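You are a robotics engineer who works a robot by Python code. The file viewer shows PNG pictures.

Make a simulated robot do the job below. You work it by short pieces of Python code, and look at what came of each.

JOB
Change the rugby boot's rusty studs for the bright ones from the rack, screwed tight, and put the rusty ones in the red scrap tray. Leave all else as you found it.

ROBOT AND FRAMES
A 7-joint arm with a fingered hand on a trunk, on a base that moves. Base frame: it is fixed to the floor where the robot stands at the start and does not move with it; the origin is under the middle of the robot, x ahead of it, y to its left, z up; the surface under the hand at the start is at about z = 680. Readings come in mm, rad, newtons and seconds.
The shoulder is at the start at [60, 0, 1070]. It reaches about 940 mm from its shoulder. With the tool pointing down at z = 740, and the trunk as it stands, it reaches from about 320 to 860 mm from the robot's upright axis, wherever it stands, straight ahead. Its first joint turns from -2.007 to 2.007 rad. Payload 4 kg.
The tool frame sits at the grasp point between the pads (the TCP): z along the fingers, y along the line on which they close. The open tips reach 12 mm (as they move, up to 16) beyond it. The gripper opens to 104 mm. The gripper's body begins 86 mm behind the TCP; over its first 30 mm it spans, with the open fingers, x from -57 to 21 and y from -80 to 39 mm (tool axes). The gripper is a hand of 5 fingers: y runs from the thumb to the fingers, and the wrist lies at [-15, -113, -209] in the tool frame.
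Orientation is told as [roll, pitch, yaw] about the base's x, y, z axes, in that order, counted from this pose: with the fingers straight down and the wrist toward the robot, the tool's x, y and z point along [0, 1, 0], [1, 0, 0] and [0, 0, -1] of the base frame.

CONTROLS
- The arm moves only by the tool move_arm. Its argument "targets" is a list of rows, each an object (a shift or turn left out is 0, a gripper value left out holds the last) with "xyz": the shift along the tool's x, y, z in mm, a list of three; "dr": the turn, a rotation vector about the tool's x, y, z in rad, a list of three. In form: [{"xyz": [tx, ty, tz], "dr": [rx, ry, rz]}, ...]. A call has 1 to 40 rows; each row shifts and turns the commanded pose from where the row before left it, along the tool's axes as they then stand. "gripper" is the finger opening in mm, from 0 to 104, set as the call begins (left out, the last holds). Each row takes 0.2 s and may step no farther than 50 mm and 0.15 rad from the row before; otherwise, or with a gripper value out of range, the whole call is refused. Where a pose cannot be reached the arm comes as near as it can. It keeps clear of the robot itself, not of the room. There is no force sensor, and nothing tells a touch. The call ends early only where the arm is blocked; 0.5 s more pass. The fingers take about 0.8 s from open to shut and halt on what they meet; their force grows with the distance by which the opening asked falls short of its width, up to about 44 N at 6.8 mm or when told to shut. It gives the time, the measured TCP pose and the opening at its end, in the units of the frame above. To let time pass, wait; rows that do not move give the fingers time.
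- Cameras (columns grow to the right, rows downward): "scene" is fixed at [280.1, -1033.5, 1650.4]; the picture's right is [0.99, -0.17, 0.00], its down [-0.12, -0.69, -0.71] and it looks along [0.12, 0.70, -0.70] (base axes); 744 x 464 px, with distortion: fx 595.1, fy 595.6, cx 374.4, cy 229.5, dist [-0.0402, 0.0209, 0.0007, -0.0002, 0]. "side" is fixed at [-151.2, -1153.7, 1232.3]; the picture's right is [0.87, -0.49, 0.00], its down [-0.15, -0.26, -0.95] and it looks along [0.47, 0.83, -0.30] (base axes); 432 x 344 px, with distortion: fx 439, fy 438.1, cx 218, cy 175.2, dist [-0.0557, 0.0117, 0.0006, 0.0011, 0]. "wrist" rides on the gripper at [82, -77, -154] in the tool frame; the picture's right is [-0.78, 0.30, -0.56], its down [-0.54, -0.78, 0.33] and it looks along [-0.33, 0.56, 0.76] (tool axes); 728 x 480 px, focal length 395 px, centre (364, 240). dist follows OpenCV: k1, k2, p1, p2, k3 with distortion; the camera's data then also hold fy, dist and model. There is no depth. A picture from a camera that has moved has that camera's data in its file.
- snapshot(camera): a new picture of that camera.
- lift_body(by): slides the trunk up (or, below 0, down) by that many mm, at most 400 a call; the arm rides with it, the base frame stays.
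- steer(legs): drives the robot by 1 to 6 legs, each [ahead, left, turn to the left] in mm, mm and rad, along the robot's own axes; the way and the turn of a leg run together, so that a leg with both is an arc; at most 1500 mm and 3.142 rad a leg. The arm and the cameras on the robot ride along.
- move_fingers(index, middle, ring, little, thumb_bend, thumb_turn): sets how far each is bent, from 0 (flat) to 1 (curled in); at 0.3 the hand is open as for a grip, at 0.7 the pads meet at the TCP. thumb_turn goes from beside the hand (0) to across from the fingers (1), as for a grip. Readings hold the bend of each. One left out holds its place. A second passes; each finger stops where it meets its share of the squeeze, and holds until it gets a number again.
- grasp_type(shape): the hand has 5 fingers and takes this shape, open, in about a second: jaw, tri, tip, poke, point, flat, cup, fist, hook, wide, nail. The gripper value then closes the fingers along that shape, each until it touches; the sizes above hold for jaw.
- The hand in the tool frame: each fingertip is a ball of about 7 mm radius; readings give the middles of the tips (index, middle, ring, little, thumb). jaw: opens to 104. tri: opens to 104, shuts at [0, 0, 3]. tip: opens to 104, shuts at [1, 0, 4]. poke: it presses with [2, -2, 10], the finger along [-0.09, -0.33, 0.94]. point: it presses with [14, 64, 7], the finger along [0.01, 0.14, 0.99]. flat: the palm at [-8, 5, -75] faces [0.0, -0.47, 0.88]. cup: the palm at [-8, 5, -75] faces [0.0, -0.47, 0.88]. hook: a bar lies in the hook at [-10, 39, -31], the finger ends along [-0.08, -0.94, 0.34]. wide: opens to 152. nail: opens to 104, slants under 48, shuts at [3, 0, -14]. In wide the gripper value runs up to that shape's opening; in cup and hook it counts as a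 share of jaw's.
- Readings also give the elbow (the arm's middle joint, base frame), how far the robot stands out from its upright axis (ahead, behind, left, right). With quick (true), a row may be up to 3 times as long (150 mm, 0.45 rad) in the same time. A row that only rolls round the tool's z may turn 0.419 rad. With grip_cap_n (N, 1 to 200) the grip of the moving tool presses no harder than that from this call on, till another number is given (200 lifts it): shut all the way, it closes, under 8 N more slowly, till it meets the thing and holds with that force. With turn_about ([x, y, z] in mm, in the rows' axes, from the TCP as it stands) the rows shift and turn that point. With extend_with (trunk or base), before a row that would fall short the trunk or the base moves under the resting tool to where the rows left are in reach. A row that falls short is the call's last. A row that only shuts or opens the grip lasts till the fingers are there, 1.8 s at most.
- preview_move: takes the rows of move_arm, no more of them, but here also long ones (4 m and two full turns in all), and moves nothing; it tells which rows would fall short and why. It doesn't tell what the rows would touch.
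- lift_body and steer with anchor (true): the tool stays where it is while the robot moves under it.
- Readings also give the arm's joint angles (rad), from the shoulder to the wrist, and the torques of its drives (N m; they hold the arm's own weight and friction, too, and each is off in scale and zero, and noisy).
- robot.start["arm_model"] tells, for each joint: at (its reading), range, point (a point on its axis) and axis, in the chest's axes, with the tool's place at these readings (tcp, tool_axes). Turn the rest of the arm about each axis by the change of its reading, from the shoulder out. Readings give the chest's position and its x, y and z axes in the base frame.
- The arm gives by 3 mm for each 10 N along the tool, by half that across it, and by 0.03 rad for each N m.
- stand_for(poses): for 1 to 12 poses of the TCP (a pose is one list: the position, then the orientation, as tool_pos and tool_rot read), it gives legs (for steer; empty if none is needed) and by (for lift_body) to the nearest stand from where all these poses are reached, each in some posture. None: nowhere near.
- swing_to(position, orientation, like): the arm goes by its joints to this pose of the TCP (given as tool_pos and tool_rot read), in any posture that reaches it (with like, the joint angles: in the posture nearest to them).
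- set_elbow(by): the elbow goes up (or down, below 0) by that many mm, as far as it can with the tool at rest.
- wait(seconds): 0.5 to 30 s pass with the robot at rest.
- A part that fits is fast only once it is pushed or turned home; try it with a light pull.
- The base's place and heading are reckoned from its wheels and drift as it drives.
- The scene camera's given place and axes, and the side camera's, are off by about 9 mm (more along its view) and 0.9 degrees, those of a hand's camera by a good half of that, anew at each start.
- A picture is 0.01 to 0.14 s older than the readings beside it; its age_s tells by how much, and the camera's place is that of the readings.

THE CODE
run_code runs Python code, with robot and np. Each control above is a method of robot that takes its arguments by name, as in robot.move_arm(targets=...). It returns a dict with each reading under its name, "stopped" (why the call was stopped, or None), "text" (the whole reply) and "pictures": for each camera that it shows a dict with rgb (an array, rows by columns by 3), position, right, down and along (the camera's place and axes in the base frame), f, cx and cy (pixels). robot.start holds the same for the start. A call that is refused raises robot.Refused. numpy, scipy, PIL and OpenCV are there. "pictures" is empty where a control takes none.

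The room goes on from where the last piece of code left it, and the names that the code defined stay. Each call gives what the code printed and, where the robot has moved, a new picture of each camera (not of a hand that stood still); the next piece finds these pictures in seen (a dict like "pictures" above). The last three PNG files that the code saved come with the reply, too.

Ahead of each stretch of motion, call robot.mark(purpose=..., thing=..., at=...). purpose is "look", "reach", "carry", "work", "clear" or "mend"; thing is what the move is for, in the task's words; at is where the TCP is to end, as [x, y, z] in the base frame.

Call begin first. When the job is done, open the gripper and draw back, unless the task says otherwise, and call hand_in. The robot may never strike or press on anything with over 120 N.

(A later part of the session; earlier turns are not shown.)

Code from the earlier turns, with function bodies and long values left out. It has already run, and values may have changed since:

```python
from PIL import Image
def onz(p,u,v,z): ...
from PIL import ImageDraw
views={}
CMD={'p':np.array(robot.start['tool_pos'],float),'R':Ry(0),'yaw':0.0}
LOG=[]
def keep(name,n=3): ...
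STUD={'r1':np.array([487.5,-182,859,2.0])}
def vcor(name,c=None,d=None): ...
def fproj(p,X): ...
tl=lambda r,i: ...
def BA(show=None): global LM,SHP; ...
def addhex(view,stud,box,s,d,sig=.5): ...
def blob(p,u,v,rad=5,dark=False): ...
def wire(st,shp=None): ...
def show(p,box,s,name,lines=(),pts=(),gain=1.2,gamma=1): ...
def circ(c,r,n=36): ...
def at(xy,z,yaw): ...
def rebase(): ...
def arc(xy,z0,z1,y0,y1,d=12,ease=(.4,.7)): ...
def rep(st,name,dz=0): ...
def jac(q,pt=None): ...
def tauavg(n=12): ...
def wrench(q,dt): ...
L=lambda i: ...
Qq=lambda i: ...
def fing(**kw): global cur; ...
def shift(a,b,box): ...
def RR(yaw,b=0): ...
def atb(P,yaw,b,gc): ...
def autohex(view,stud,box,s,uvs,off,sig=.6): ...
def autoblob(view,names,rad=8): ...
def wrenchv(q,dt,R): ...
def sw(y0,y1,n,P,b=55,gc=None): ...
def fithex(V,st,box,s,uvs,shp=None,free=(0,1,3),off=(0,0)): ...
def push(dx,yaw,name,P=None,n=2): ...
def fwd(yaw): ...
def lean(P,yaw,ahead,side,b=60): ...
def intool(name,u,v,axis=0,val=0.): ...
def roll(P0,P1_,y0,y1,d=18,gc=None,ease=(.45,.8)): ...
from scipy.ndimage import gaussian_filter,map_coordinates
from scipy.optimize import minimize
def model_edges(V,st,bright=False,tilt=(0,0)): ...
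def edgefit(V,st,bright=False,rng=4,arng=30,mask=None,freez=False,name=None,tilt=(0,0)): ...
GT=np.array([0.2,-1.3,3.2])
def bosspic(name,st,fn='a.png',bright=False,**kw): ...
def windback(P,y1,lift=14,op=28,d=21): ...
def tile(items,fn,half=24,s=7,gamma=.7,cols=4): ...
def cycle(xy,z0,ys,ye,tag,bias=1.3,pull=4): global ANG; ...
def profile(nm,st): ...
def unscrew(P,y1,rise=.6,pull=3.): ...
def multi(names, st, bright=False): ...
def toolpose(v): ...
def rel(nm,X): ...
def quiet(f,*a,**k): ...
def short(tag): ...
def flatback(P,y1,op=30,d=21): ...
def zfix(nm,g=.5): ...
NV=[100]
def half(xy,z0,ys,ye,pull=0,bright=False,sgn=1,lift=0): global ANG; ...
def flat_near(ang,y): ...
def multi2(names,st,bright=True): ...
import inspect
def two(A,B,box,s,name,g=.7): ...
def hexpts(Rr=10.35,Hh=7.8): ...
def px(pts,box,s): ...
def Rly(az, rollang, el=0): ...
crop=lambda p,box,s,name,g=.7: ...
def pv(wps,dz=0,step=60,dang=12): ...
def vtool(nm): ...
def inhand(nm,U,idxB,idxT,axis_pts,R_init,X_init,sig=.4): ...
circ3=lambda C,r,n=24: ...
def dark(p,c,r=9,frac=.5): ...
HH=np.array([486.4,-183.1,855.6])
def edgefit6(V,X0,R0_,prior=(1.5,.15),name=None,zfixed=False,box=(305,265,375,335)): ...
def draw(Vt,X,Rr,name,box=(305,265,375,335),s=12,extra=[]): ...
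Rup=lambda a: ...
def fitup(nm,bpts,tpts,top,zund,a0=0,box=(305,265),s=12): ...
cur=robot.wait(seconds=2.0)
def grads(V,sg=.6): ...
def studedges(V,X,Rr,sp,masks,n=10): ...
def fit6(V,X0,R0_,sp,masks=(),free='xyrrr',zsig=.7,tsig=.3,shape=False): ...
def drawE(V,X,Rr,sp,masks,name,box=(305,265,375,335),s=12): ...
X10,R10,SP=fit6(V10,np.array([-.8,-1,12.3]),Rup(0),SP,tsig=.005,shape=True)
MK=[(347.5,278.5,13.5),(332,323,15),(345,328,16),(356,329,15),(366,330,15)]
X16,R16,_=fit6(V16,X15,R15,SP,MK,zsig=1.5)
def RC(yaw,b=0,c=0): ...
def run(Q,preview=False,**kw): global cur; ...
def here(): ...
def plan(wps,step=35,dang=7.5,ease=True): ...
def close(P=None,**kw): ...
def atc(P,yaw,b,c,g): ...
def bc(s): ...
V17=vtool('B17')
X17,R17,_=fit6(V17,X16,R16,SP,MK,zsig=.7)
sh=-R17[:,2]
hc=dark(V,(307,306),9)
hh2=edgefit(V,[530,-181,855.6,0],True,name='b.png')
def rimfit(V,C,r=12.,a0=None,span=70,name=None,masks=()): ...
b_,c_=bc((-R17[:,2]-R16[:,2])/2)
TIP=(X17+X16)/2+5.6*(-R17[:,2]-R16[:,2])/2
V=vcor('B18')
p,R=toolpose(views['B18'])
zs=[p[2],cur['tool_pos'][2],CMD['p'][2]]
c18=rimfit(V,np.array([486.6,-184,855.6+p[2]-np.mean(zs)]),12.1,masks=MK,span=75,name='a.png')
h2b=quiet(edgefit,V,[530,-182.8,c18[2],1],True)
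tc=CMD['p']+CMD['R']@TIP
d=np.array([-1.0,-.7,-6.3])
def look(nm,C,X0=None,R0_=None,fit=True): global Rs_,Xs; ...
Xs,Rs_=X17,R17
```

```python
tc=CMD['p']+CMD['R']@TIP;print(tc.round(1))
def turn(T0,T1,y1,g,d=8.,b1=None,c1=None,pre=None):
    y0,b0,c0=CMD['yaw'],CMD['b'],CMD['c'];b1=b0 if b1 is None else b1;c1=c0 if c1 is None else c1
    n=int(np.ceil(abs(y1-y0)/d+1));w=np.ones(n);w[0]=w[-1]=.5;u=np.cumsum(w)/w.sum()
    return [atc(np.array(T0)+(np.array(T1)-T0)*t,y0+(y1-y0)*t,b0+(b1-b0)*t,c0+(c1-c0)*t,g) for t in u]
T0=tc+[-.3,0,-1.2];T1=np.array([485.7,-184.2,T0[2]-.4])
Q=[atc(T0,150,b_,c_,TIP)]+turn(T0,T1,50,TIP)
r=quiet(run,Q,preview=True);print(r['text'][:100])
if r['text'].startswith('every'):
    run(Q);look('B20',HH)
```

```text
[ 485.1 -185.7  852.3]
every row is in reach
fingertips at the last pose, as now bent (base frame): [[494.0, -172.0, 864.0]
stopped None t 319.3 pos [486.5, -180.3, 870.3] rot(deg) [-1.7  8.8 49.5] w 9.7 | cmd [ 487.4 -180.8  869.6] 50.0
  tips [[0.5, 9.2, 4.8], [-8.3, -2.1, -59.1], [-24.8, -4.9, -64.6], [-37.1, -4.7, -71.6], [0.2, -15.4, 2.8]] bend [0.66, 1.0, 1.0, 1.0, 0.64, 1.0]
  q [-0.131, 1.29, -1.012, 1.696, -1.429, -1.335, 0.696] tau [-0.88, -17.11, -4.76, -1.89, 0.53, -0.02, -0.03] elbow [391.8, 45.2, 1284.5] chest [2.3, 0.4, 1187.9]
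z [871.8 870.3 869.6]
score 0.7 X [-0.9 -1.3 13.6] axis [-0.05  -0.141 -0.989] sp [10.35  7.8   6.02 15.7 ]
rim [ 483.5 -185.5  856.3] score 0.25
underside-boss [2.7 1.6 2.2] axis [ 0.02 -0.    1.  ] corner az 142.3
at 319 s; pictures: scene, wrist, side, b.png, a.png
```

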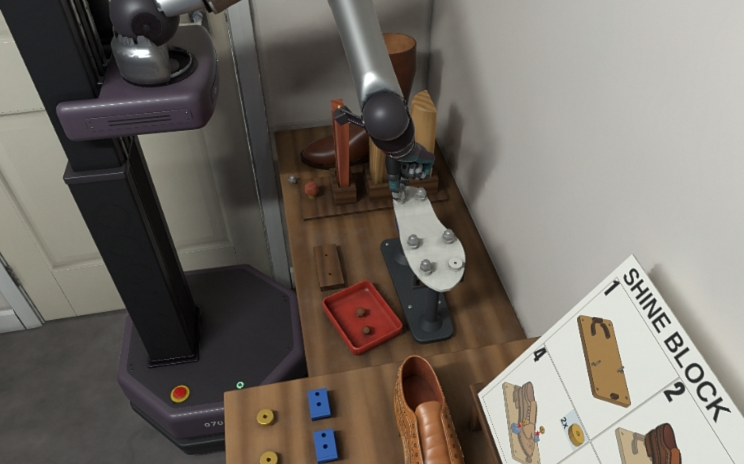

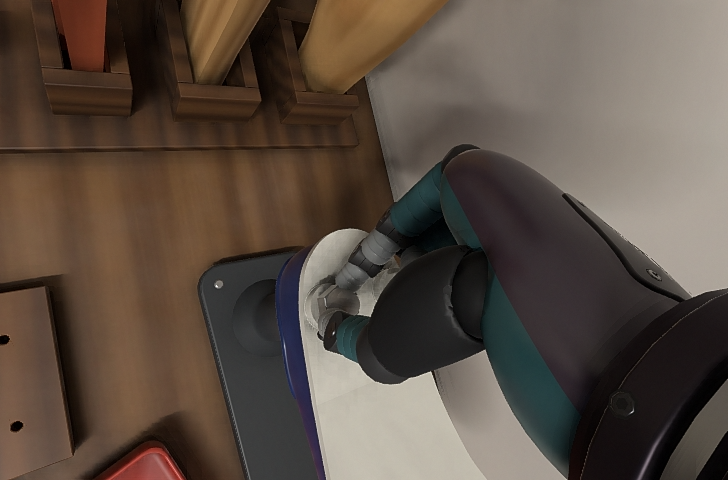

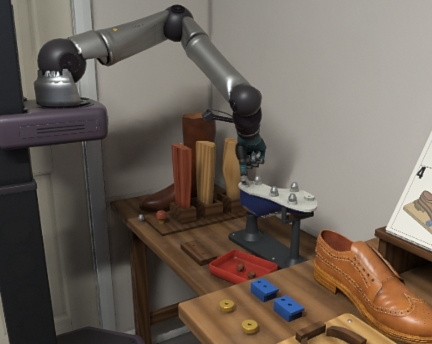

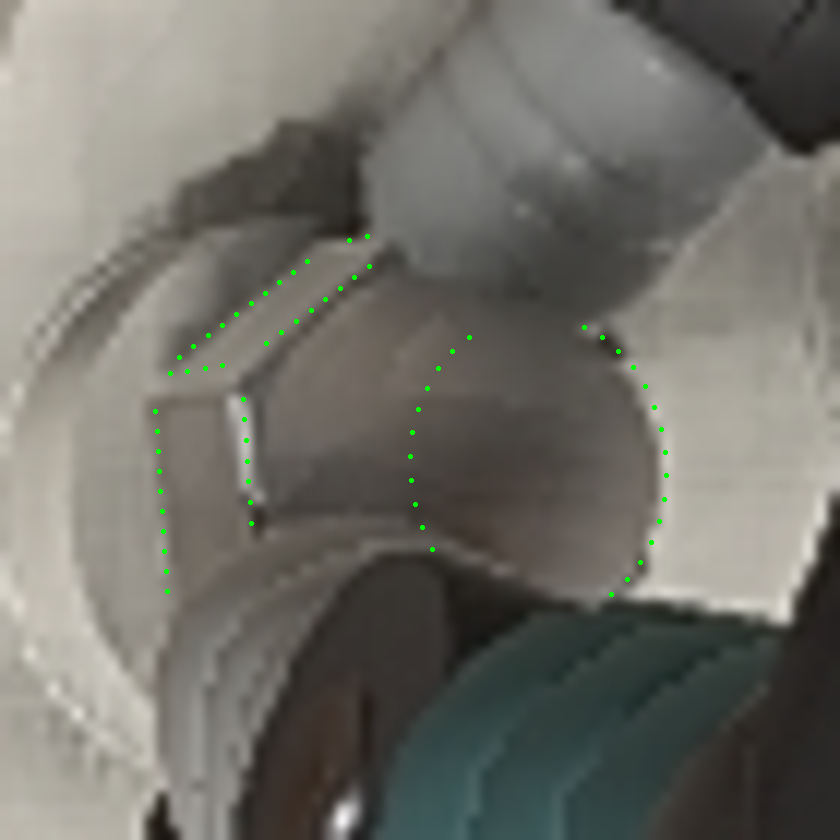

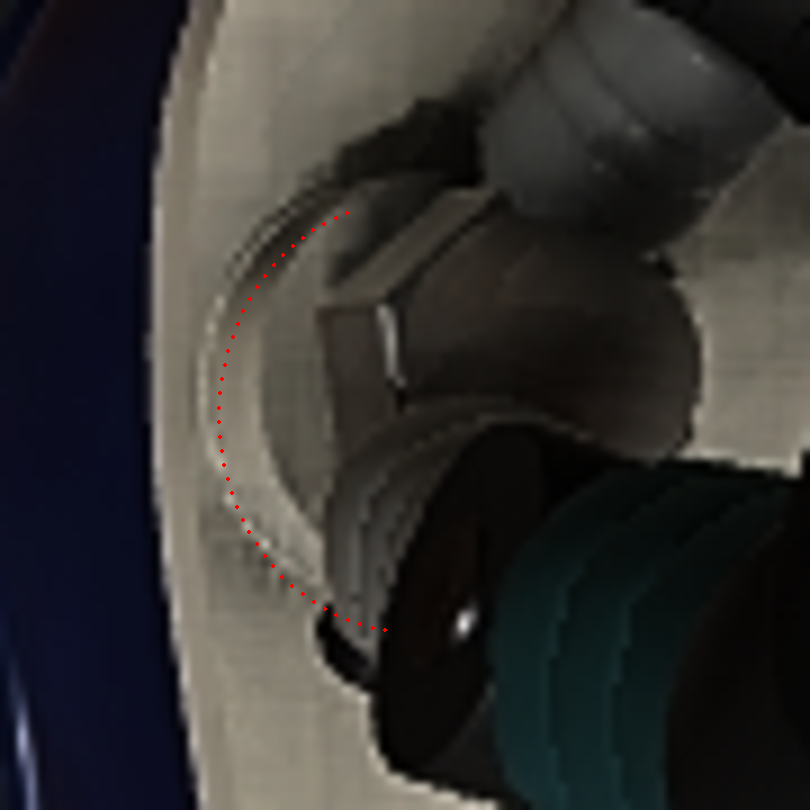

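```python
T0=CMD['p']+CMD['R']@TIP;T1=np.array([486.2,-183.5,T0[2]-.3])
Q=turn(T0,T1,-140,TIP,d=8.3)
r=quiet(run,Q,preview=True);print(r['text'][:100])
def rimfit(V,C,r=12.1,span=75,name=None,masks=(),rng=2.):
    gy,gx=np.gradient(gaussian_filter(V['rgb'].astype(float).mean(2),.6))
    to=V['position'][:2]-C[:2];a0=np.arctan2(to[1],to[0])
    an=a0+np.radians(np.linspace(-span,span,41));D_=np.c_[np.cos(an),np.sin(an),0*an]
    def sc(d):
        P_=C+[d[0],d[1],0]+r*D_;u=fproj(V,P_);n=fproj(V,P_+.5*D_)-u;n/=np.linalg.norm(n,axis=1)[:,None]
        g=np.abs(map_coordinates(gx,[u[:,1],u[:,0]],order=1)*n[:,0]+map_coordinates(gy,[u[:,1],u[:,0]],order=1)*n[:,1])
        ok=np.array([all(np.hypot(*(q-m[:2]))>m[2] for m in masks) for q in u])
        return (np.tanh(g/12)*ok).sum()/len(an)
    g=np.arange(-rng,rng+.01,.2);best=max((sc((a,b)),a,b) for a in g for b in g)
    Cn=C+[*best[1:],0];print('rim',Cn.round(1),'score',round(best[0],2))
    if name:
        c=fproj(V,Cn);show(V,(int(c[0])-45,int(c[1])-45,int(c[0])+45,int(c[1])+45),9,name,gamma=1.2,gain=1.15);im=Image.open(name);d=ImageDraw.Draw(im)
        for u in fproj(V,Cn+r*D_): x,y=(u+.5-[int(c[0])-45,int(c[1])-45])*9;d.ellipse([x-1.5,y-1.5,x+1.5,y+1.5],fill=(255,0,0))
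        im.save(name)
    return Cn
if r['text'].startswith('every'):
    run(Q);look('B21',HH)
```

```text
every row is in reach
fingertips at the last pose, as now bent (base frame): [[478.0, -193.0, 865.0]
stopped None t 325.4 pos [484.4, -187.5, 871.7] rot(deg) [  -1.4    8.6 -140.3] w 9.8 | cmd [ 483.9 -186.5  869.3] -140.0
  tips [[1.4, 11.1, 4.3], [-8.3, -2.1, -59.1], [-24.8, -4.9, -64.6], [-37.1, -4.7, -71.6], [-0.3, -13.7, 2.6]] bend [0.66, 1.0, 1.0, 1.0, 0.65, 1.0]
  q [-0.023, 1.033, -0.405, 1.539, -0.047, 0.927, 2.225] tau [-1.24, -17.45, -1.43, -3.26, 0.22, 0.77, -0.11] elbow [360.6, 7.0, 1367.6] chest [2.5, -0.2, 1188.8]
z [871.7 871.7 869.3]
score 0.76 X [-0.7 -1.3 13.4] axis [-0.033 -0.119 -0.992] sp [10.35  7.8   6.02 15.7 ]
rim [ 487.6 -182.7  855.6] score 0.48
underside-boss [-1.7  0.5  3. ] axis [-0.03 -0.01  1.  ] corner az -43.7
at 325 s; pictures: scene, wrist, side, b.png, a.png
```

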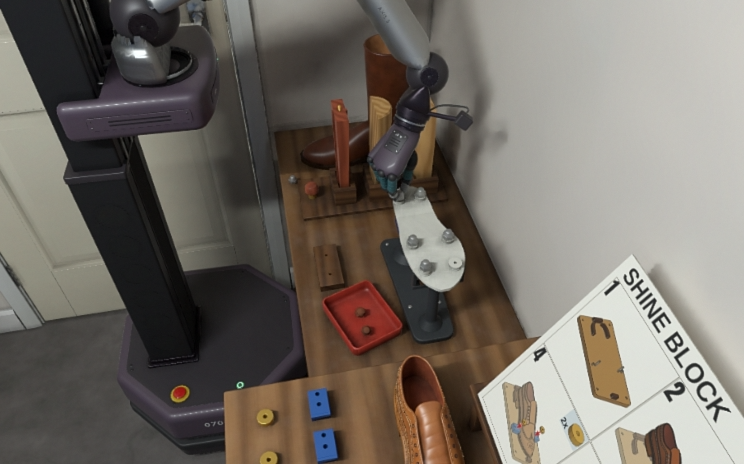

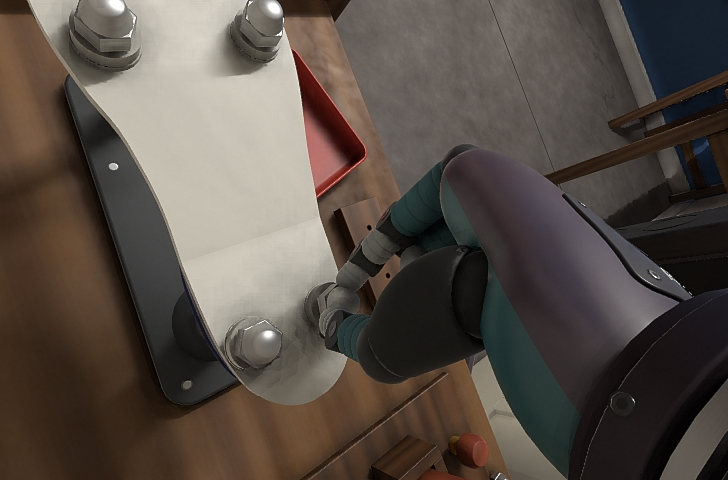

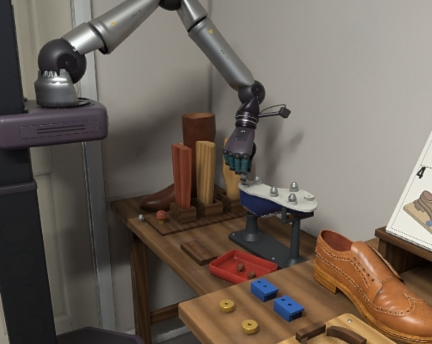

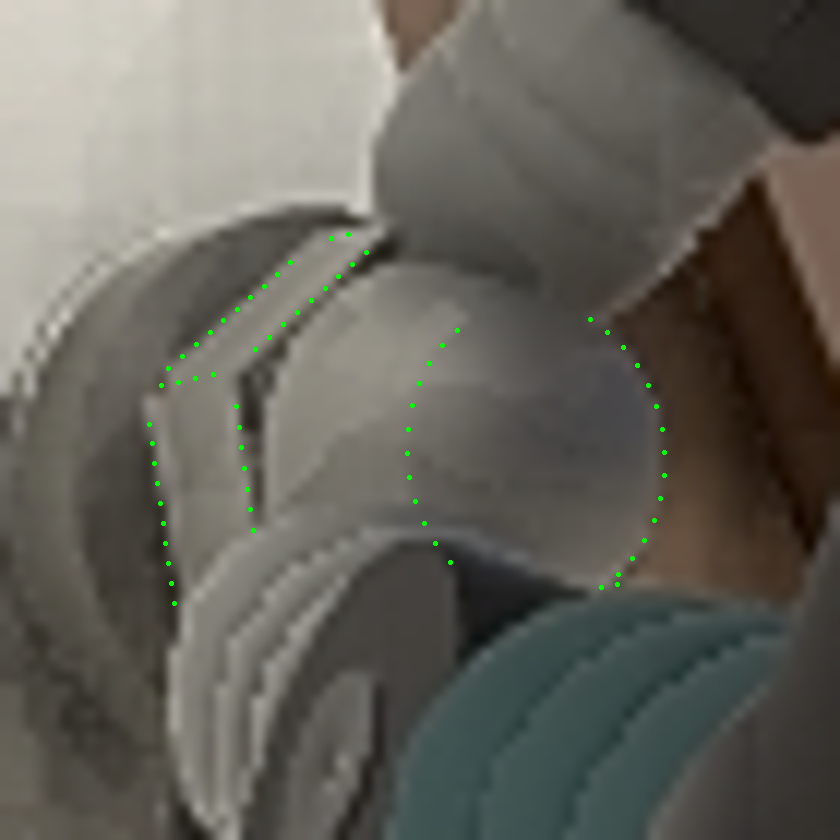

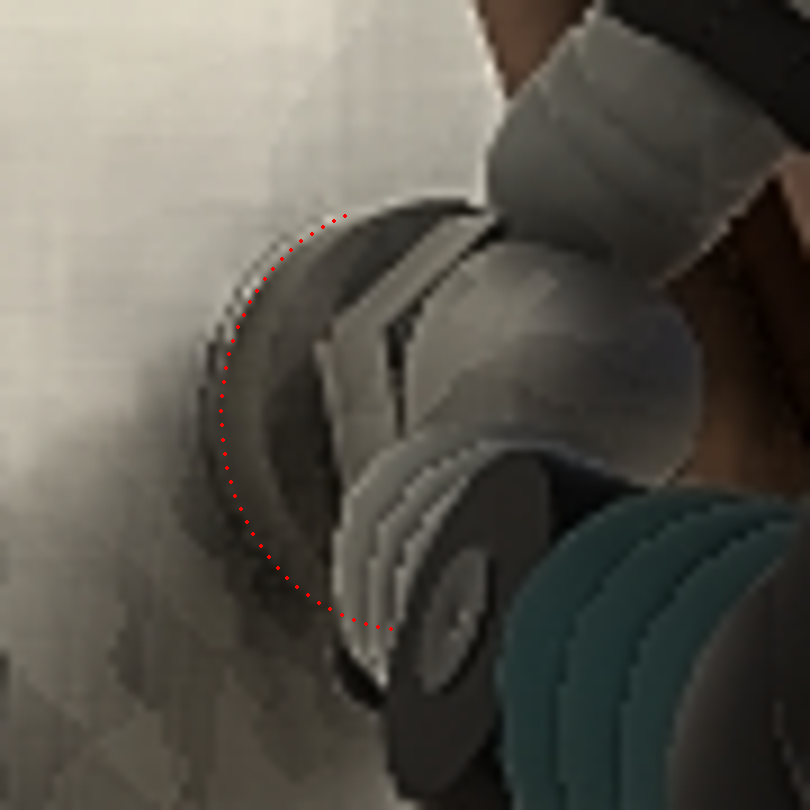

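```python
src=inspect.getsource(model_edges).replace('(5.3,16.3)','(6.0,15.7)');exec(src)
ANG=-403.7;A0=-1557.;XY1=(486.3,-183.5);Z1=855.6
zr=Z1+0.8*(ANG-A0)/360;P=np.array([*XY1,zr+4.7]);u=np.array([0,0,1.])
quiet(run,[here()],gripper=28);short('open')
G0=CMD['p']+CMD['R']@GT
Q=[atc(G0+u*5,-138,1,5,GT),atc(P+u*14,-134,0,0,GT)]+roll(P+u*14,P+u*14,-134,140,21,ease=(.7,))+[atb(P+u*7,147,0,GT),atb(P+u*2,150,0,GT),atb(P,150,0,GT)]
r=quiet(run,Q,preview=True);print(r['text'][:100])
if r['text'].startswith('every'):
    run(Q);keep('B22',3);h=edgefit(vcor('B22'),[*XY1,zr,ANG],True,name='b.png');print(rel('B22',h),zfix('B22'))
```

```text
open t 326.8 stop None w 30.2 err [0.4 1.  2.3] tips [0.0, 22.3, 3.8] [-0.1, -21.4, 2.7] elbow [359.7, 6.2, 1364.7]
every row is in reach
fingertips at the last pose, as now bent (base frame): [[467.0, -172.0, 863.0]
stopped None t 331.2 pos [484.6, -181.7, 867.0] rot(deg) [0.000e+00 1.000e-01 1.499e+02] w 29.8 | cmd [ 485.3 -182.7  866.1] 150.0
  tips [[0.0, 22.3, 3.8], [-8.8, -4.1, -47.9], [-25.0, -7.2, -54.9], [-35.9, -8.7, -61.5], [-0.1, -21.4, 2.7]] bend [0.58, 0.93, 0.95, 0.96, 0.58, 1.0]
  q [-0.115, 1.503, -1.091, 1.159, -2.107, -1.752, -0.415] tau [-0.94, -21.65, -5.99, -1.8, -0.38, -0.88, -0.04] elbow [406.3, 37.3, 1219.3] chest [2.0, -0.5, 1191.3]
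edgefit [ 486.3 -182.7  858.2 -397.6] score 0.58
[ 0.9 -2.1  8.8] 0.9182280591968492
at 331 s; pictures: scene, wrist, side, b.png
```

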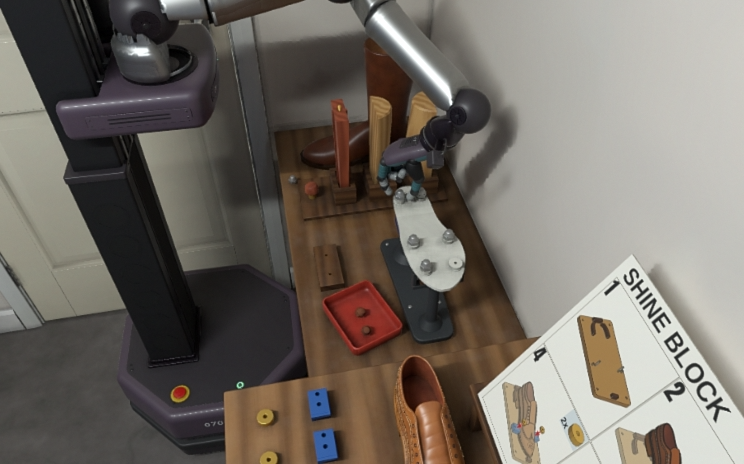

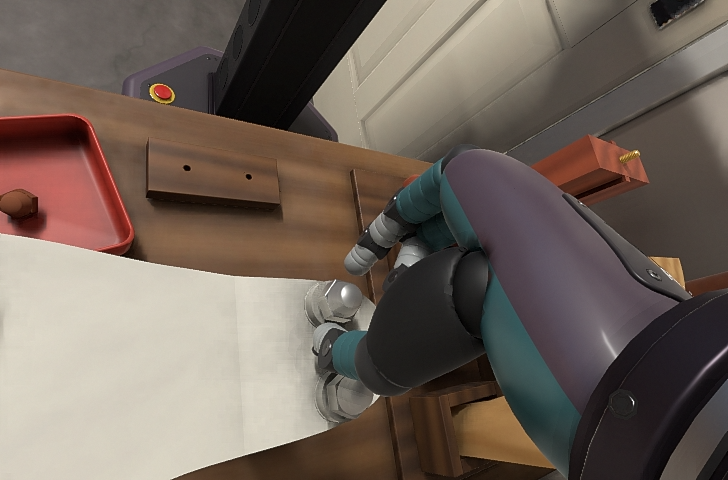

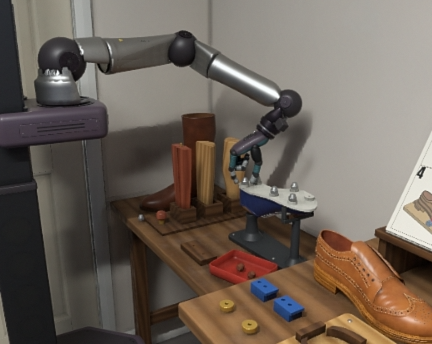

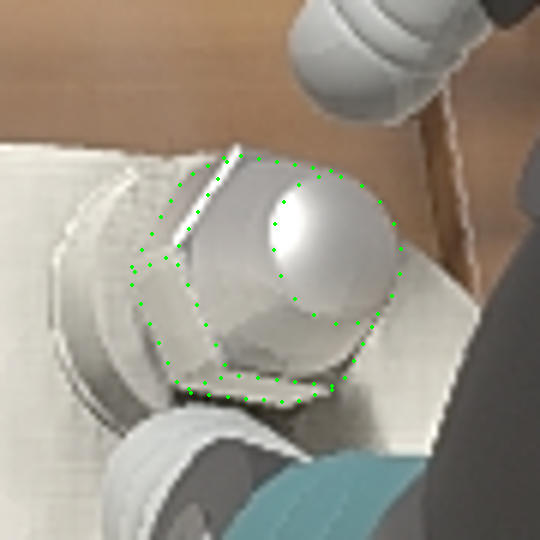

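```python
ANG=-400.
def stroke(xy,z0,ye,cap=20,push=.3):
    global ANG
    zr=z0+0.8*(ANG-A0)/360;P=np.array([*xy,zr+4.7]);y0=CMD['yaw']
    quiet(close,grip_cap_n=cap);short(' closed')
    if not 7<cur['gripper_width']<20: print('CHECK width');return False
    quiet(run,roll(P,P+[0,0,0.8*(ye-y0)/360-push],y0,ye,15));short(' turned')
    NV[0]+=1;nm='W%d'%NV[0];keep(nm,2);a=ye+30+60*round((ANG-y0-30)/60)
    h=quiet(edgefit,vcor(nm),[*xy,zr+0.8*(ye-y0)/360,a],True,name='a.png');ANG=h[3]
    print(' ->',nm,'ANG',round(ANG),'turns left',round((ANG-A0)/360,2),'in tool',rel(nm,h))
    return cur['stopped'] is None and 6<cur['gripper_width']<20
def back(xy,z0,ys,lift=14):
    global ANG
    zr=z0+0.8*(ANG-A0)/360;P=np.array([*xy,zr+4.7]);y0=ys
    quiet(windback,P,y0,lift) if lift else quiet(flatback,P,y0)
    NV[0]+=1;nm='W%d'%NV[0];keep(nm,3);h=quiet(edgefit,vcor(nm),[*xy,zr,ANG],True,name='b.png');rl=rel(nm,h);e=zfix(nm)
    print('regrip',nm,'yaw',round(y0),'hex',h.round(1),'in tool',rl,'z err',round(e,1),'stop',cur['stopped'])
    ok=abs(h[3]-ANG)<13 and abs(rl[0]-GT[0])<3.5 and abs(rl[1]-GT[1])<4.5 and not cur['stopped']
    if ok: ANG=h[3]
    return ok
if stroke(XY1,Z1,-145):
    fl=ANG+30+60*np.floor((158-ANG-30)/60);print('next flat',fl);back(XY1,Z1,min(fl,151))
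```

```text
closed t 332.9 stop None w 14.9 err [-0.3  1.3  0.4] tips [4.6, 12.2, 4.1] [-0.1, -16.6, 1.5] elbow [406.3, 37.3, 1219.3]
 turned t 338.1 stop None w 13.4 err [ 0.7 -0.3  2.2] tips [0.7, 11.7, 3.5] [-0.6, -15.5, 2.6] elbow [380.0, 59.5, 1320.6]
 -> W115 ANG -710 turns left 2.35 in tool [ 0.6 -1.8  8.1]
next flat 100.25269346123139
regrip W116 yaw 100 hex [ 487.1 -183.7  857.5 -706.9] in tool [ 0.3 -1.5  9.7] z err 1.6 stop None
at 343 s; pictures: scene, wrist, side, a.png, b.png
```

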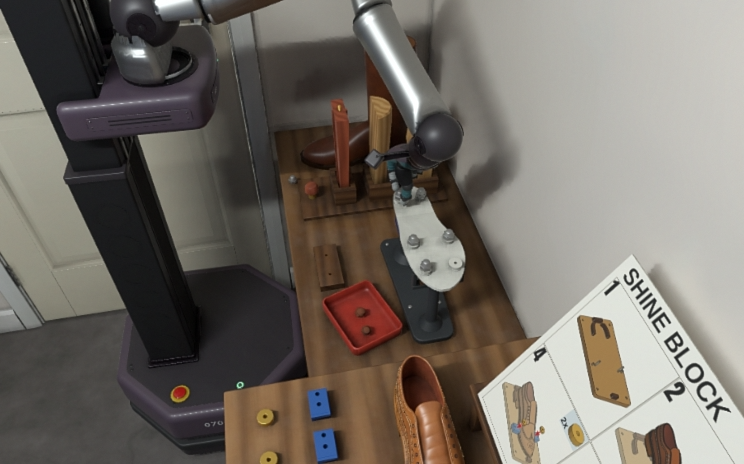

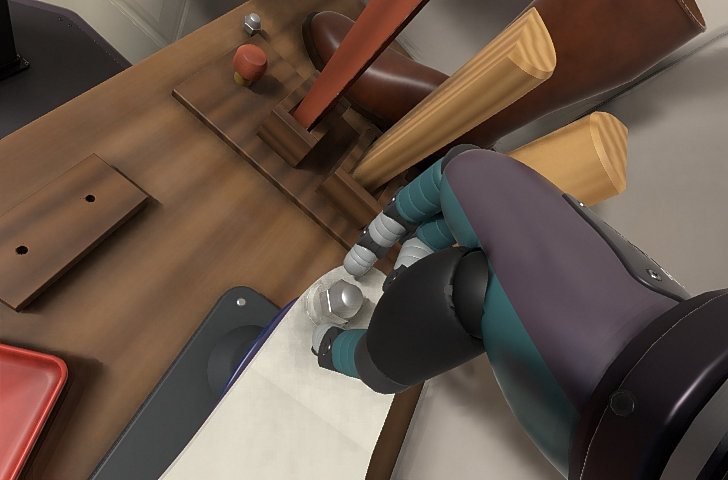

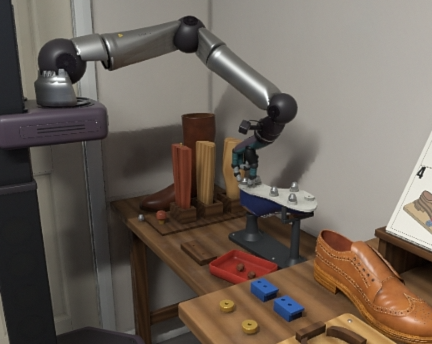

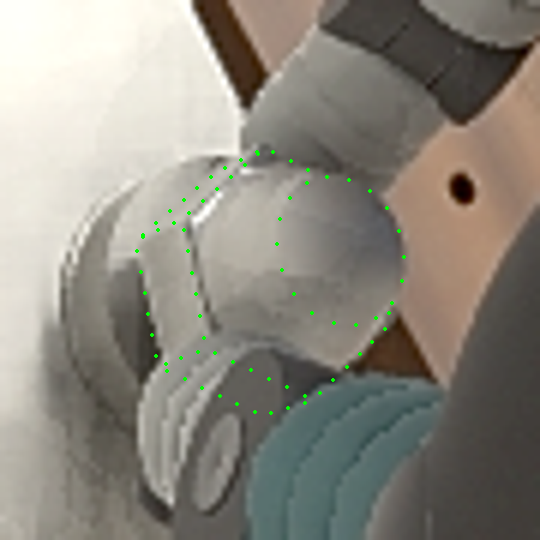

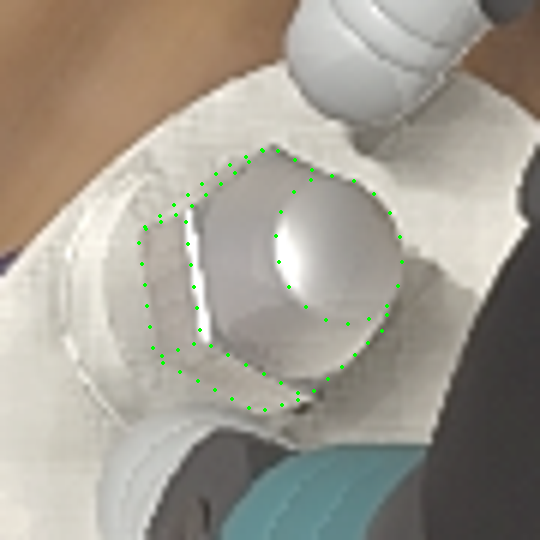

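```python
def nxt(lim=151): 
    fl=ANG+30+60*np.floor((lim+16-ANG-30)/60);return min(fl,lim)
if stroke(XY1,Z1,-147) and back(XY1,Z1,nxt()) and stroke(XY1,Z1,-147): back(XY1,Z1,nxt())
```

```text
closed t 344.1 stop None w 15.8 err [0.1 1.1 0.3] tips [0.9, 10.7, 3.5] [0.5, -16.1, 1.7] elbow [405.0, -10.7, 1253.7]
 turned t 348.3 stop None w 14.8 err [-0.8 -0.1  1.3] tips [0.9, 10.7, 3.5] [0.4, -14.9, 2.3] elbow [382.5, 71.5, 1307.8]
 -> W117 ANG -952 turns left 1.68 in tool [ 0.4 -1.1  9. ]
regrip W118 yaw 151 hex [ 485.  -183.1  856.9 -953.3] in tool [ 1.8 -1.9  8.4] z err 1.0 stop None
 closed t 354.9 stop None w 12.3 err [0.1 0.8 0.1] tips [1.2, 11.8, 3.3] [-0.8, -14.9, 2.9] elbow [403.9, 17.7, 1245.1]
 turned t 360.4 stop None w 12.2 err [-0.1  1.7  0.9] tips [1.2, 11.8, 3.3] [2.0, -15.0, 2.9] elbow [381.0, 84.2, 1300.1]
 -> W119 ANG -1261 turns left 0.82 in tool [ 2.  -1.4  8.4]
regrip W120 yaw 149 hex [  486.7  -183.3   856.3 -1254. ] in tool [ 0.7 -2.1  9. ] z err 1.1 stop None
at 367 s; pictures: scene, wrist, side, a.png, b.png
```

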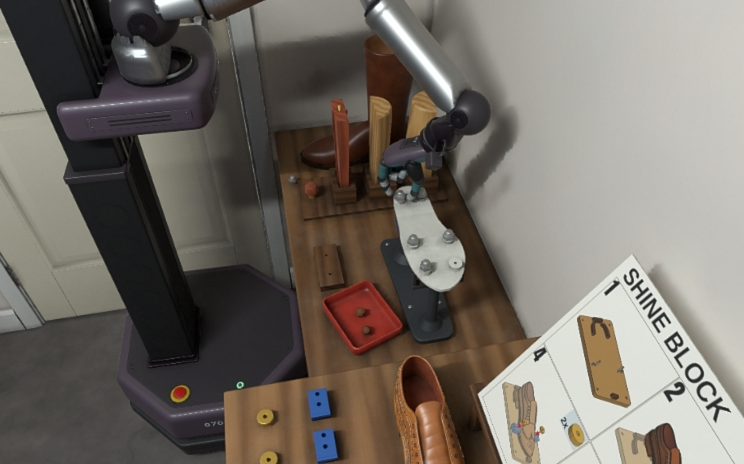

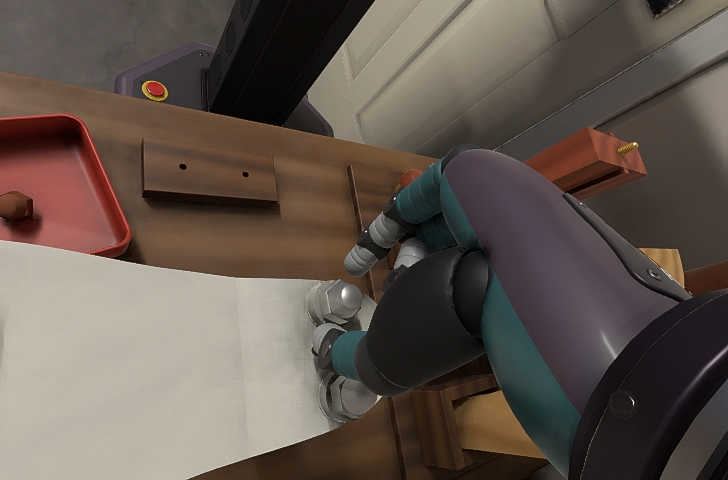

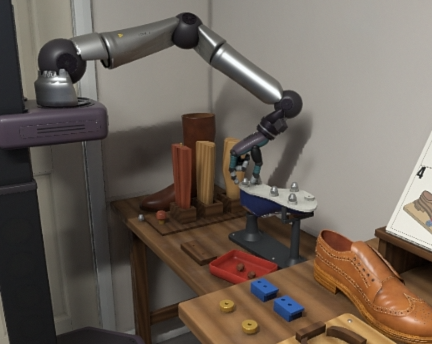

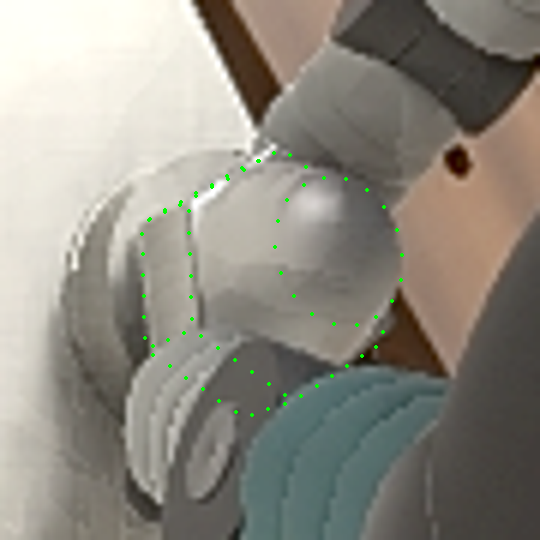

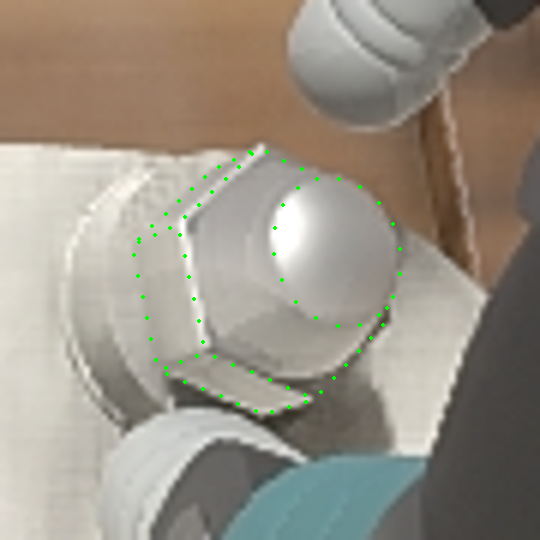

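```python
def more(xy,z0,ye,name='a.png',cap=None):
    global ANG
    y0=CMD['yaw'];P0=CMD['p']+CMD['R']@GT;kw={} if cap is None else dict(grip_cap_n=cap)
    quiet(run,roll(P0,P0+[0,0,0.8*(ye-y0)/360],y0,ye,13,ease=(.6,)),**kw);short(' turned');print('  tau',cur['joint torques'])
    NV[0]+=1;nm='W%d'%NV[0];keep(nm,2);a=ANG+ye-y0
    h=quiet(edgefit,vcor(nm),[*xy,z0+max(0,0.8*(a-A0)/360),a+12],True,arng=24,name=name);lag=h[3]-a;ANG=h[3]
    print(' ->',nm,'yaw',round(ye),'ANG',round(ANG),'lag',round(lag),'in tool',rel(nm,h));return lag
if stroke(XY1,Z1,-50,cap=30):
    for ye in(-95,-125,-147):
        lag=more(XY1,Z1,ye,'b.png')
        if lag>12 or abs(cur['fingertips'][4][0])>4: break
```

```text
closed t 368.2 stop None w 10.2 err [0.5 0.1 0.7] tips [1.4, 10.7, 3.9] [0.4, -14.6, 3.3] elbow [402.3, 1.1, 1265.1]
 turned t 371.8 stop None w 10.1 err [-0.6 -0.4  1.5] tips [1.4, 10.7, 3.9] [-0.8, -14.2, 2.1] elbow [351.5, 84.3, 1364.3]
 -> W121 ANG -1455 turns left 0.28 in tool [ 0.7 -0.6  9.6]
 turned t 373.2 stop None w 10.1 err [-0.1  0.7  2.2] tips [1.4, 10.7, 3.9] [0.1, -13.9, 1.9] elbow [353.3, 134.6, 1329.6]
  tau [-1.19, -15.39, -3.27, -1.83, 0.08, 0.29, -0.02]
 -> W122 yaw -95 ANG -1500 lag 0 in tool [ 1.2 -1.6  8.1]
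 turned t 374.5 stop None w 10.1 err [0.3 0.8 1.9] tips [1.4, 10.7, 3.9] [0.1, -13.9, 1.9] elbow [368.3, 124.5, 1302.4]
  tau [-0.24, -16.6, -4.42, -2.51, -0.02, 0.14, 0.05]
 -> W123 yaw -125 ANG -1533 lag -3 in tool [ 1.1 -1.3  8.6]
 turned t 375.6 stop None w 10.0 err [-0.2  0.1  2.2] tips [1.4, 10.7, 3.9] [-2.1, -12.9, 2.8] elbow [379.9, 95.3, 1286.5]
  tau [-1.27, -18.0, -2.88, -2.46, 0.34, 0.84, -0.01]
 -> W124 yaw -147 ANG -1538 lag 17 in tool [ 0.9 -1.8  8.4]
at 376 s; pictures: scene, wrist, side, a.png, b.png
```

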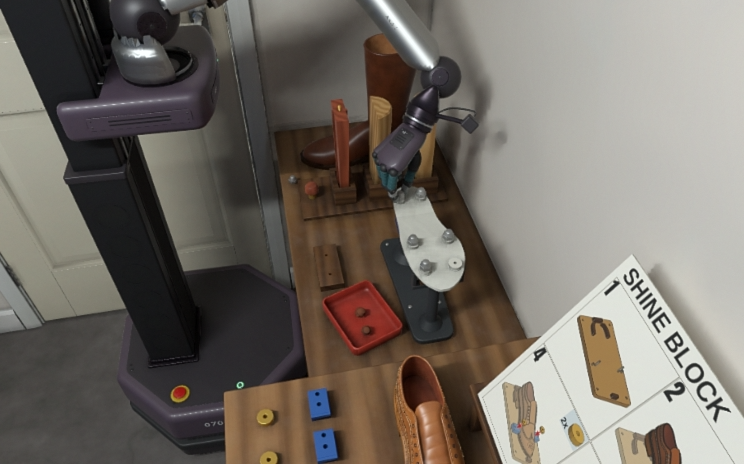

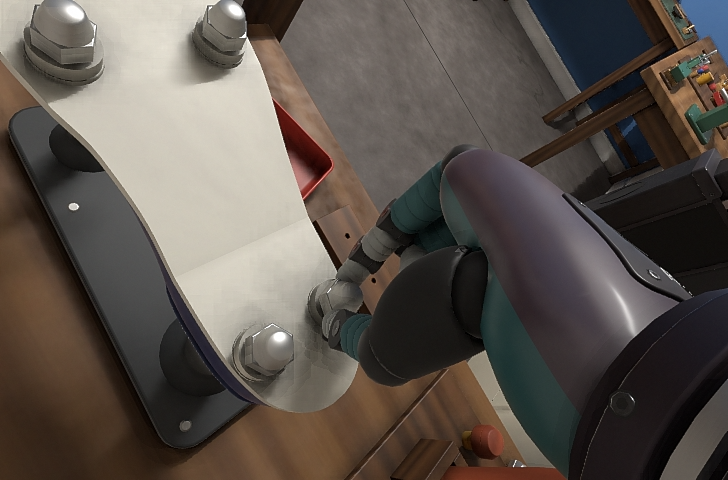

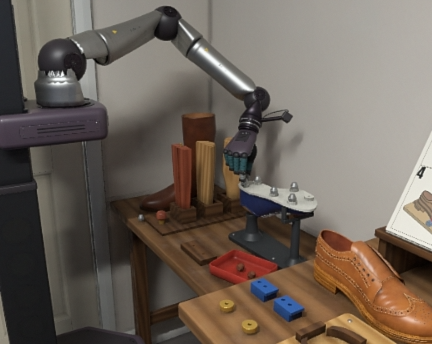

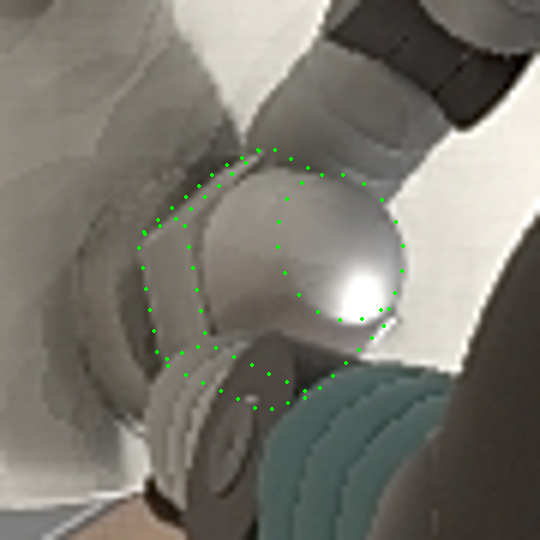

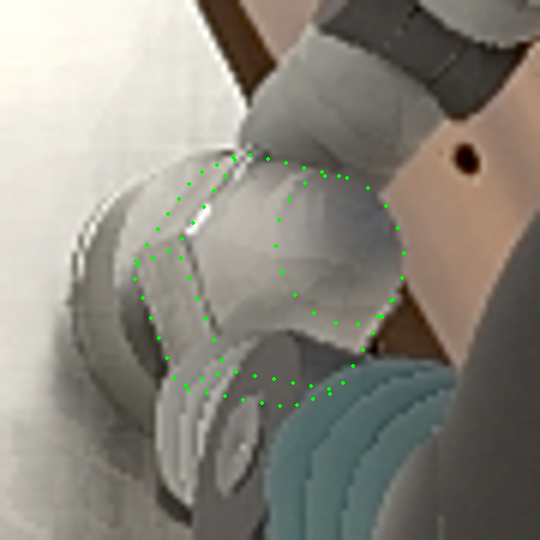

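```python
for c,l in LOG:
    if abs(c.get('b',0))>40 and l['clock']<250:
        G=c['p']+c['R']@GT
        print(l['clock'],'yaw',round(c['yaw']),'b',round(c['b']),'G',G.round(1),'err',(np.array(l['tool_pos'])-c['p']).round(1),l.get('shape'),'w',l['gripper_width'],l['fingertips'][0],l['fingertips'][4],l['bend'][0],l['bend'][4:], 'tau',l['joint torques'][3:])
```

```text
47.8 yaw 84 b 55 G [ 484.5 -183.3  881.6] err [ 1.3  0.2 -2.1] tip w 27.8 [0.3, 19.6, 4.1] [0.5, -22.5, 3.2] 0.59 [0.59, 1.0] tau [-3.49, 0.44, -1.22, 0.07]
49.1 yaw 88 b 55 G [ 486.7 -183.1  860.6] err [-1.7  0.5  0.3] tip w 27.8 [0.3, 19.6, 4.1] [0.5, -22.5, 3.2] 0.59 [0.59, 1.0] tau [-3.75, 0.38, -1.22, 0.04]
50.6 yaw 88 b 55 G [ 486.7 -183.1  860.6] err [-1.6  0.2  0.5] tip w 13.3 [0.5, 11.9, 2.5] [-0.2, -15.4, 2.5] 0.68 [0.63, 1.0] tau [-2.31, 0.17, -0.56, 0.11]
51.8 yaw 102 b 55 G [ 488.2 -183.1  860.6] err [-1.4 -1.8  0.2] tip w 14.0 [1.3, 13.1, 3.4] [2.5, -12.5, 1.0] 0.66 [0.63, 1.0] tau [-2.64, -0.12, -1.39, 0.11]
52.9 yaw 116 b 55 G [ 488.3 -183.1  860.6] err [-0.  -6.8  0.6] tip w 18.3 [0.6, 16.7, 3.1] [4.8, -7.8, -0.1] 0.63 [0.64, 1.0] tau [-1.07, -0.87, -2.8, 0.07]
54.4 yaw 117 b 53 G [ 487.  -183.   868.6] err [-2.5 -2.   0.8] tip w 27.2 [0.1, 19.3, 4.2] [4.7, -13.7, -0.1] 0.61 [0.59, 1.0] tau [-3.67, 0.29, -1.24, 0.1]
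68.2 yaw 33 b 60 G [ 488.  -185.1  872.6] err [ 2.1  0.9 -0.6] tip w 28.2 [-0.4, 20.4, 3.9] [-0.3, -21.3, 3.1] 0.58 [0.58, 1.0] tau [-2.26, 0.6, -1.06, 0.02]
69.2 yaw 33 b 60 G [ 488.  -185.1  860.6] err [ 0.4  0.7 -0.3] tip w 28.2 [-0.4, 20.4, 3.9] [-0.3, -21.3, 3.1] 0.58 [0.58, 1.0] tau [-1.58, 0.44, -1.2, 0.08]
70.9 yaw 33 b 60 G [ 488.  -185.1  860.6] err [-0.6 -1.4 -0.6] tip w 15.5 [0.0, 14.3, 2.1] [-0.8, -10.9, 0.8] 0.65 [0.64, 1.0] tau [-2.07, -0.17, -1.51, 0.14]
73.1 yaw 68 b 60 G [ 483.6 -189.   860.6] err [ 1.2 -3.1 -1.2] tip w 18.2 [0.5, 20.4, 4.1] [1.9, -6.2, -0.7] 0.6 [0.65, 1.0] tau [-0.26, -1.17, -1.67, 0.27]
74.8 yaw 110 b 60 G [ 488.6 -190.6  860.6] err [ 0.6 -0.3 -1.9] tip w 18.2 [0.1, 18.8, 2.8] [0.3, -6.1, -0.1] 0.6 [0.65, 1.0] tau [-2.19, -0.69, -1.43, 0.1]
161.0 yaw -35 b 52 G [ 544.1 -385.2  893.8] err [0.4 0.9 0.7] tip w 28.5 [0.4, 20.9, 3.7] [0.2, -21.8, 3.0] 0.59 [0.6, 1.0] tau [-0.54, -0.3, 0.84, 0.1]
162.1 yaw -31 b 52 G [ 544.3 -384.5  875. ] err [-2.3 -0.4  1.7] tip w 28.5 [0.4, 20.9, 3.7] [0.2, -21.8, 3.0] 0.59 [0.6, 1.0] tau [-0.49, -0.06, 1.01, 0.07]
163.6 yaw -31 b 52 G [ 544.3 -384.5  875. ] err [-3.9  0.8  0.9] tip w 15.4 [0.4, 14.4, 2.6] [-0.2, -9.8, 0.6] 0.65 [0.65, 1.0] tau [-2.95, 0.54, 1.77, 0.15]
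165.6 yaw 4 b 52 G [ 539.7 -382.2  875. ] err [-5.4 -6.4  1.2] tip w 20.5 [-1.5, 22.1, 3.8] [3.9, -2.0, -2.3] 0.59 [0.67, 1.0] tau [-6.65, -1.21, 0.39, 0.27]
167.0 yaw 24 b 52 G [ 536.7 -385.5  875. ] err [-1.8 -7.1  0.1] tip w 21.4 [-1.0, 24.2, 3.0] [2.7, -0.2, -2.0] 0.57 [0.68, 1.0] tau [1.06, -0.28, -1.83, 0.27]
167.9 yaw 38 b 48 G [ 538.8 -389.1  875. ] err [-2.1 -7.1  0.5] tip w 21.4 [-1.0, 24.2, 3.0] [2.7, -0.2, -2.0] 0.57 [0.68, 1.0] tau [0.51, 0.22, -1.8, 0.23]
at 376 s; pictures: none, as the robot has not moved
```

```python
P1=np.array([486.4,-183.3,860.4]);u=np.array([0,0,1.])
P=CMD['p']+CMD['R']@GT
Q=[here(),atb(P+u*9,-144,0,GT),atb(P1+u*14,-137,0,GT)]+roll(P1+u*14,P1+u*14,-137,70,21,ease=(.75,))[:-1]
yl=Q[-1][3]
for t in np.linspace(0,1,11)[1:]: Q.append(atb(P1+u*14,yl+(112-yl)*t,55*t,GT))
Q+=[lean(P1+u*9,112,0,0,55),lean(P1+u*3,112,0,0,55),lean(P1,112,0,0,55)]
r=quiet(run,Q+[lean(P1,y,0,0,55) for y in range(105,49,-7)],preview=True);print(len(Q),r['text'][:300])
```

```text
26 every row is in reach
fingertips at the last pose, as now bent (base frame): [[494.0, -172.0, 859.0], [449.0, -157.0, 904.0], [451.0, -162.0, 920.0], [452.0, -164.0, 934.0], [481.0, -193.0, 863.0]]
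at 376 s; pictures: scene, wrist, side
```

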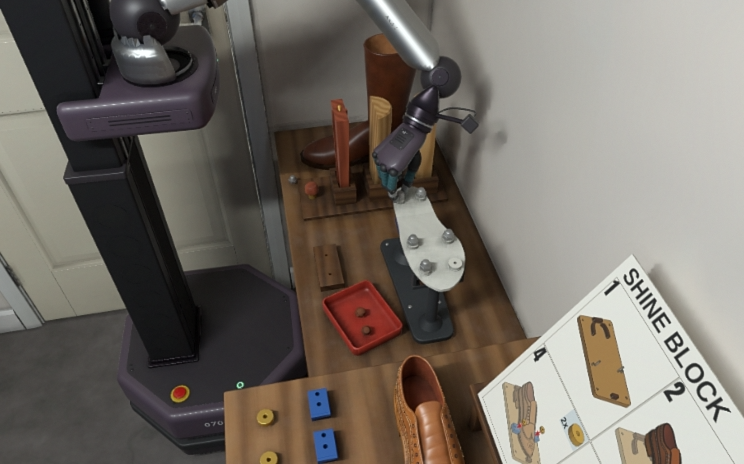

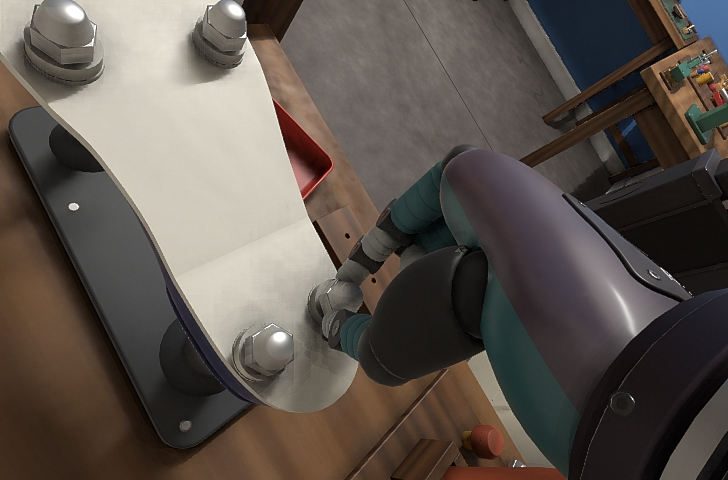

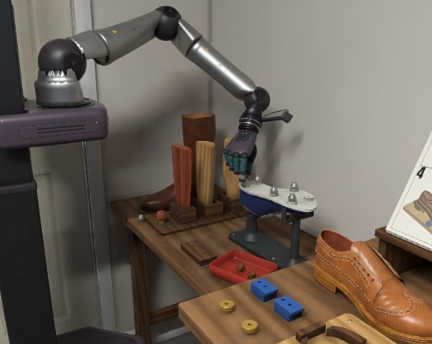

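```python
run(Q[:-3]+[lean(P1+u*12,112,0,0,55)],gripper=30)
keep('T1',4);V=vcor('T1');p,R=toolpose(views['T1'])
h=edgefit(V,[486.4,-183.3,855.7+(p[2]-cur['tool_pos'][2])/2,ANG],True,arng=15,name='b.png');print(rel('T1',h[:3]+[0,0,4.7+12]))
show(V,(280,240,400,360),7,'a.png',gamma=1.2,gain=1.05)
```

```text
stopped None t 381.7 pos [485.1, -181.4, 874.9] rot(deg) [-5.510e+01  1.000e-01  1.119e+02] w 30.6 | cmd [ 483.6 -183.   874.4] 112.0
  tips [[-0.4, 21.7, 4.5], [-8.1, -4.4, -48.0], [-24.6, -7.2, -56.3], [-36.9, -8.0, -62.1], [-0.4, -22.4, 2.8]] bend [0.58, 0.93, 0.95, 0.97, 0.58, 1.0]
  q [0.475, 1.251, -0.492, 1.543, -1.738, -1.618, -0.883] tau [-0.83, -19.91, -2.28, -2.42, 0.34, -1.09, 0.07] elbow [355.7, -150.2, 1295.9] chest [1.6, -0.7, 1188.6]
edgefit [  485.9  -184.    855.3 -1542.8] score 0.51
[ 1.5 -2.4  1.5]
at 382 s; pictures: scene, wrist, side, b.png, a.png
```

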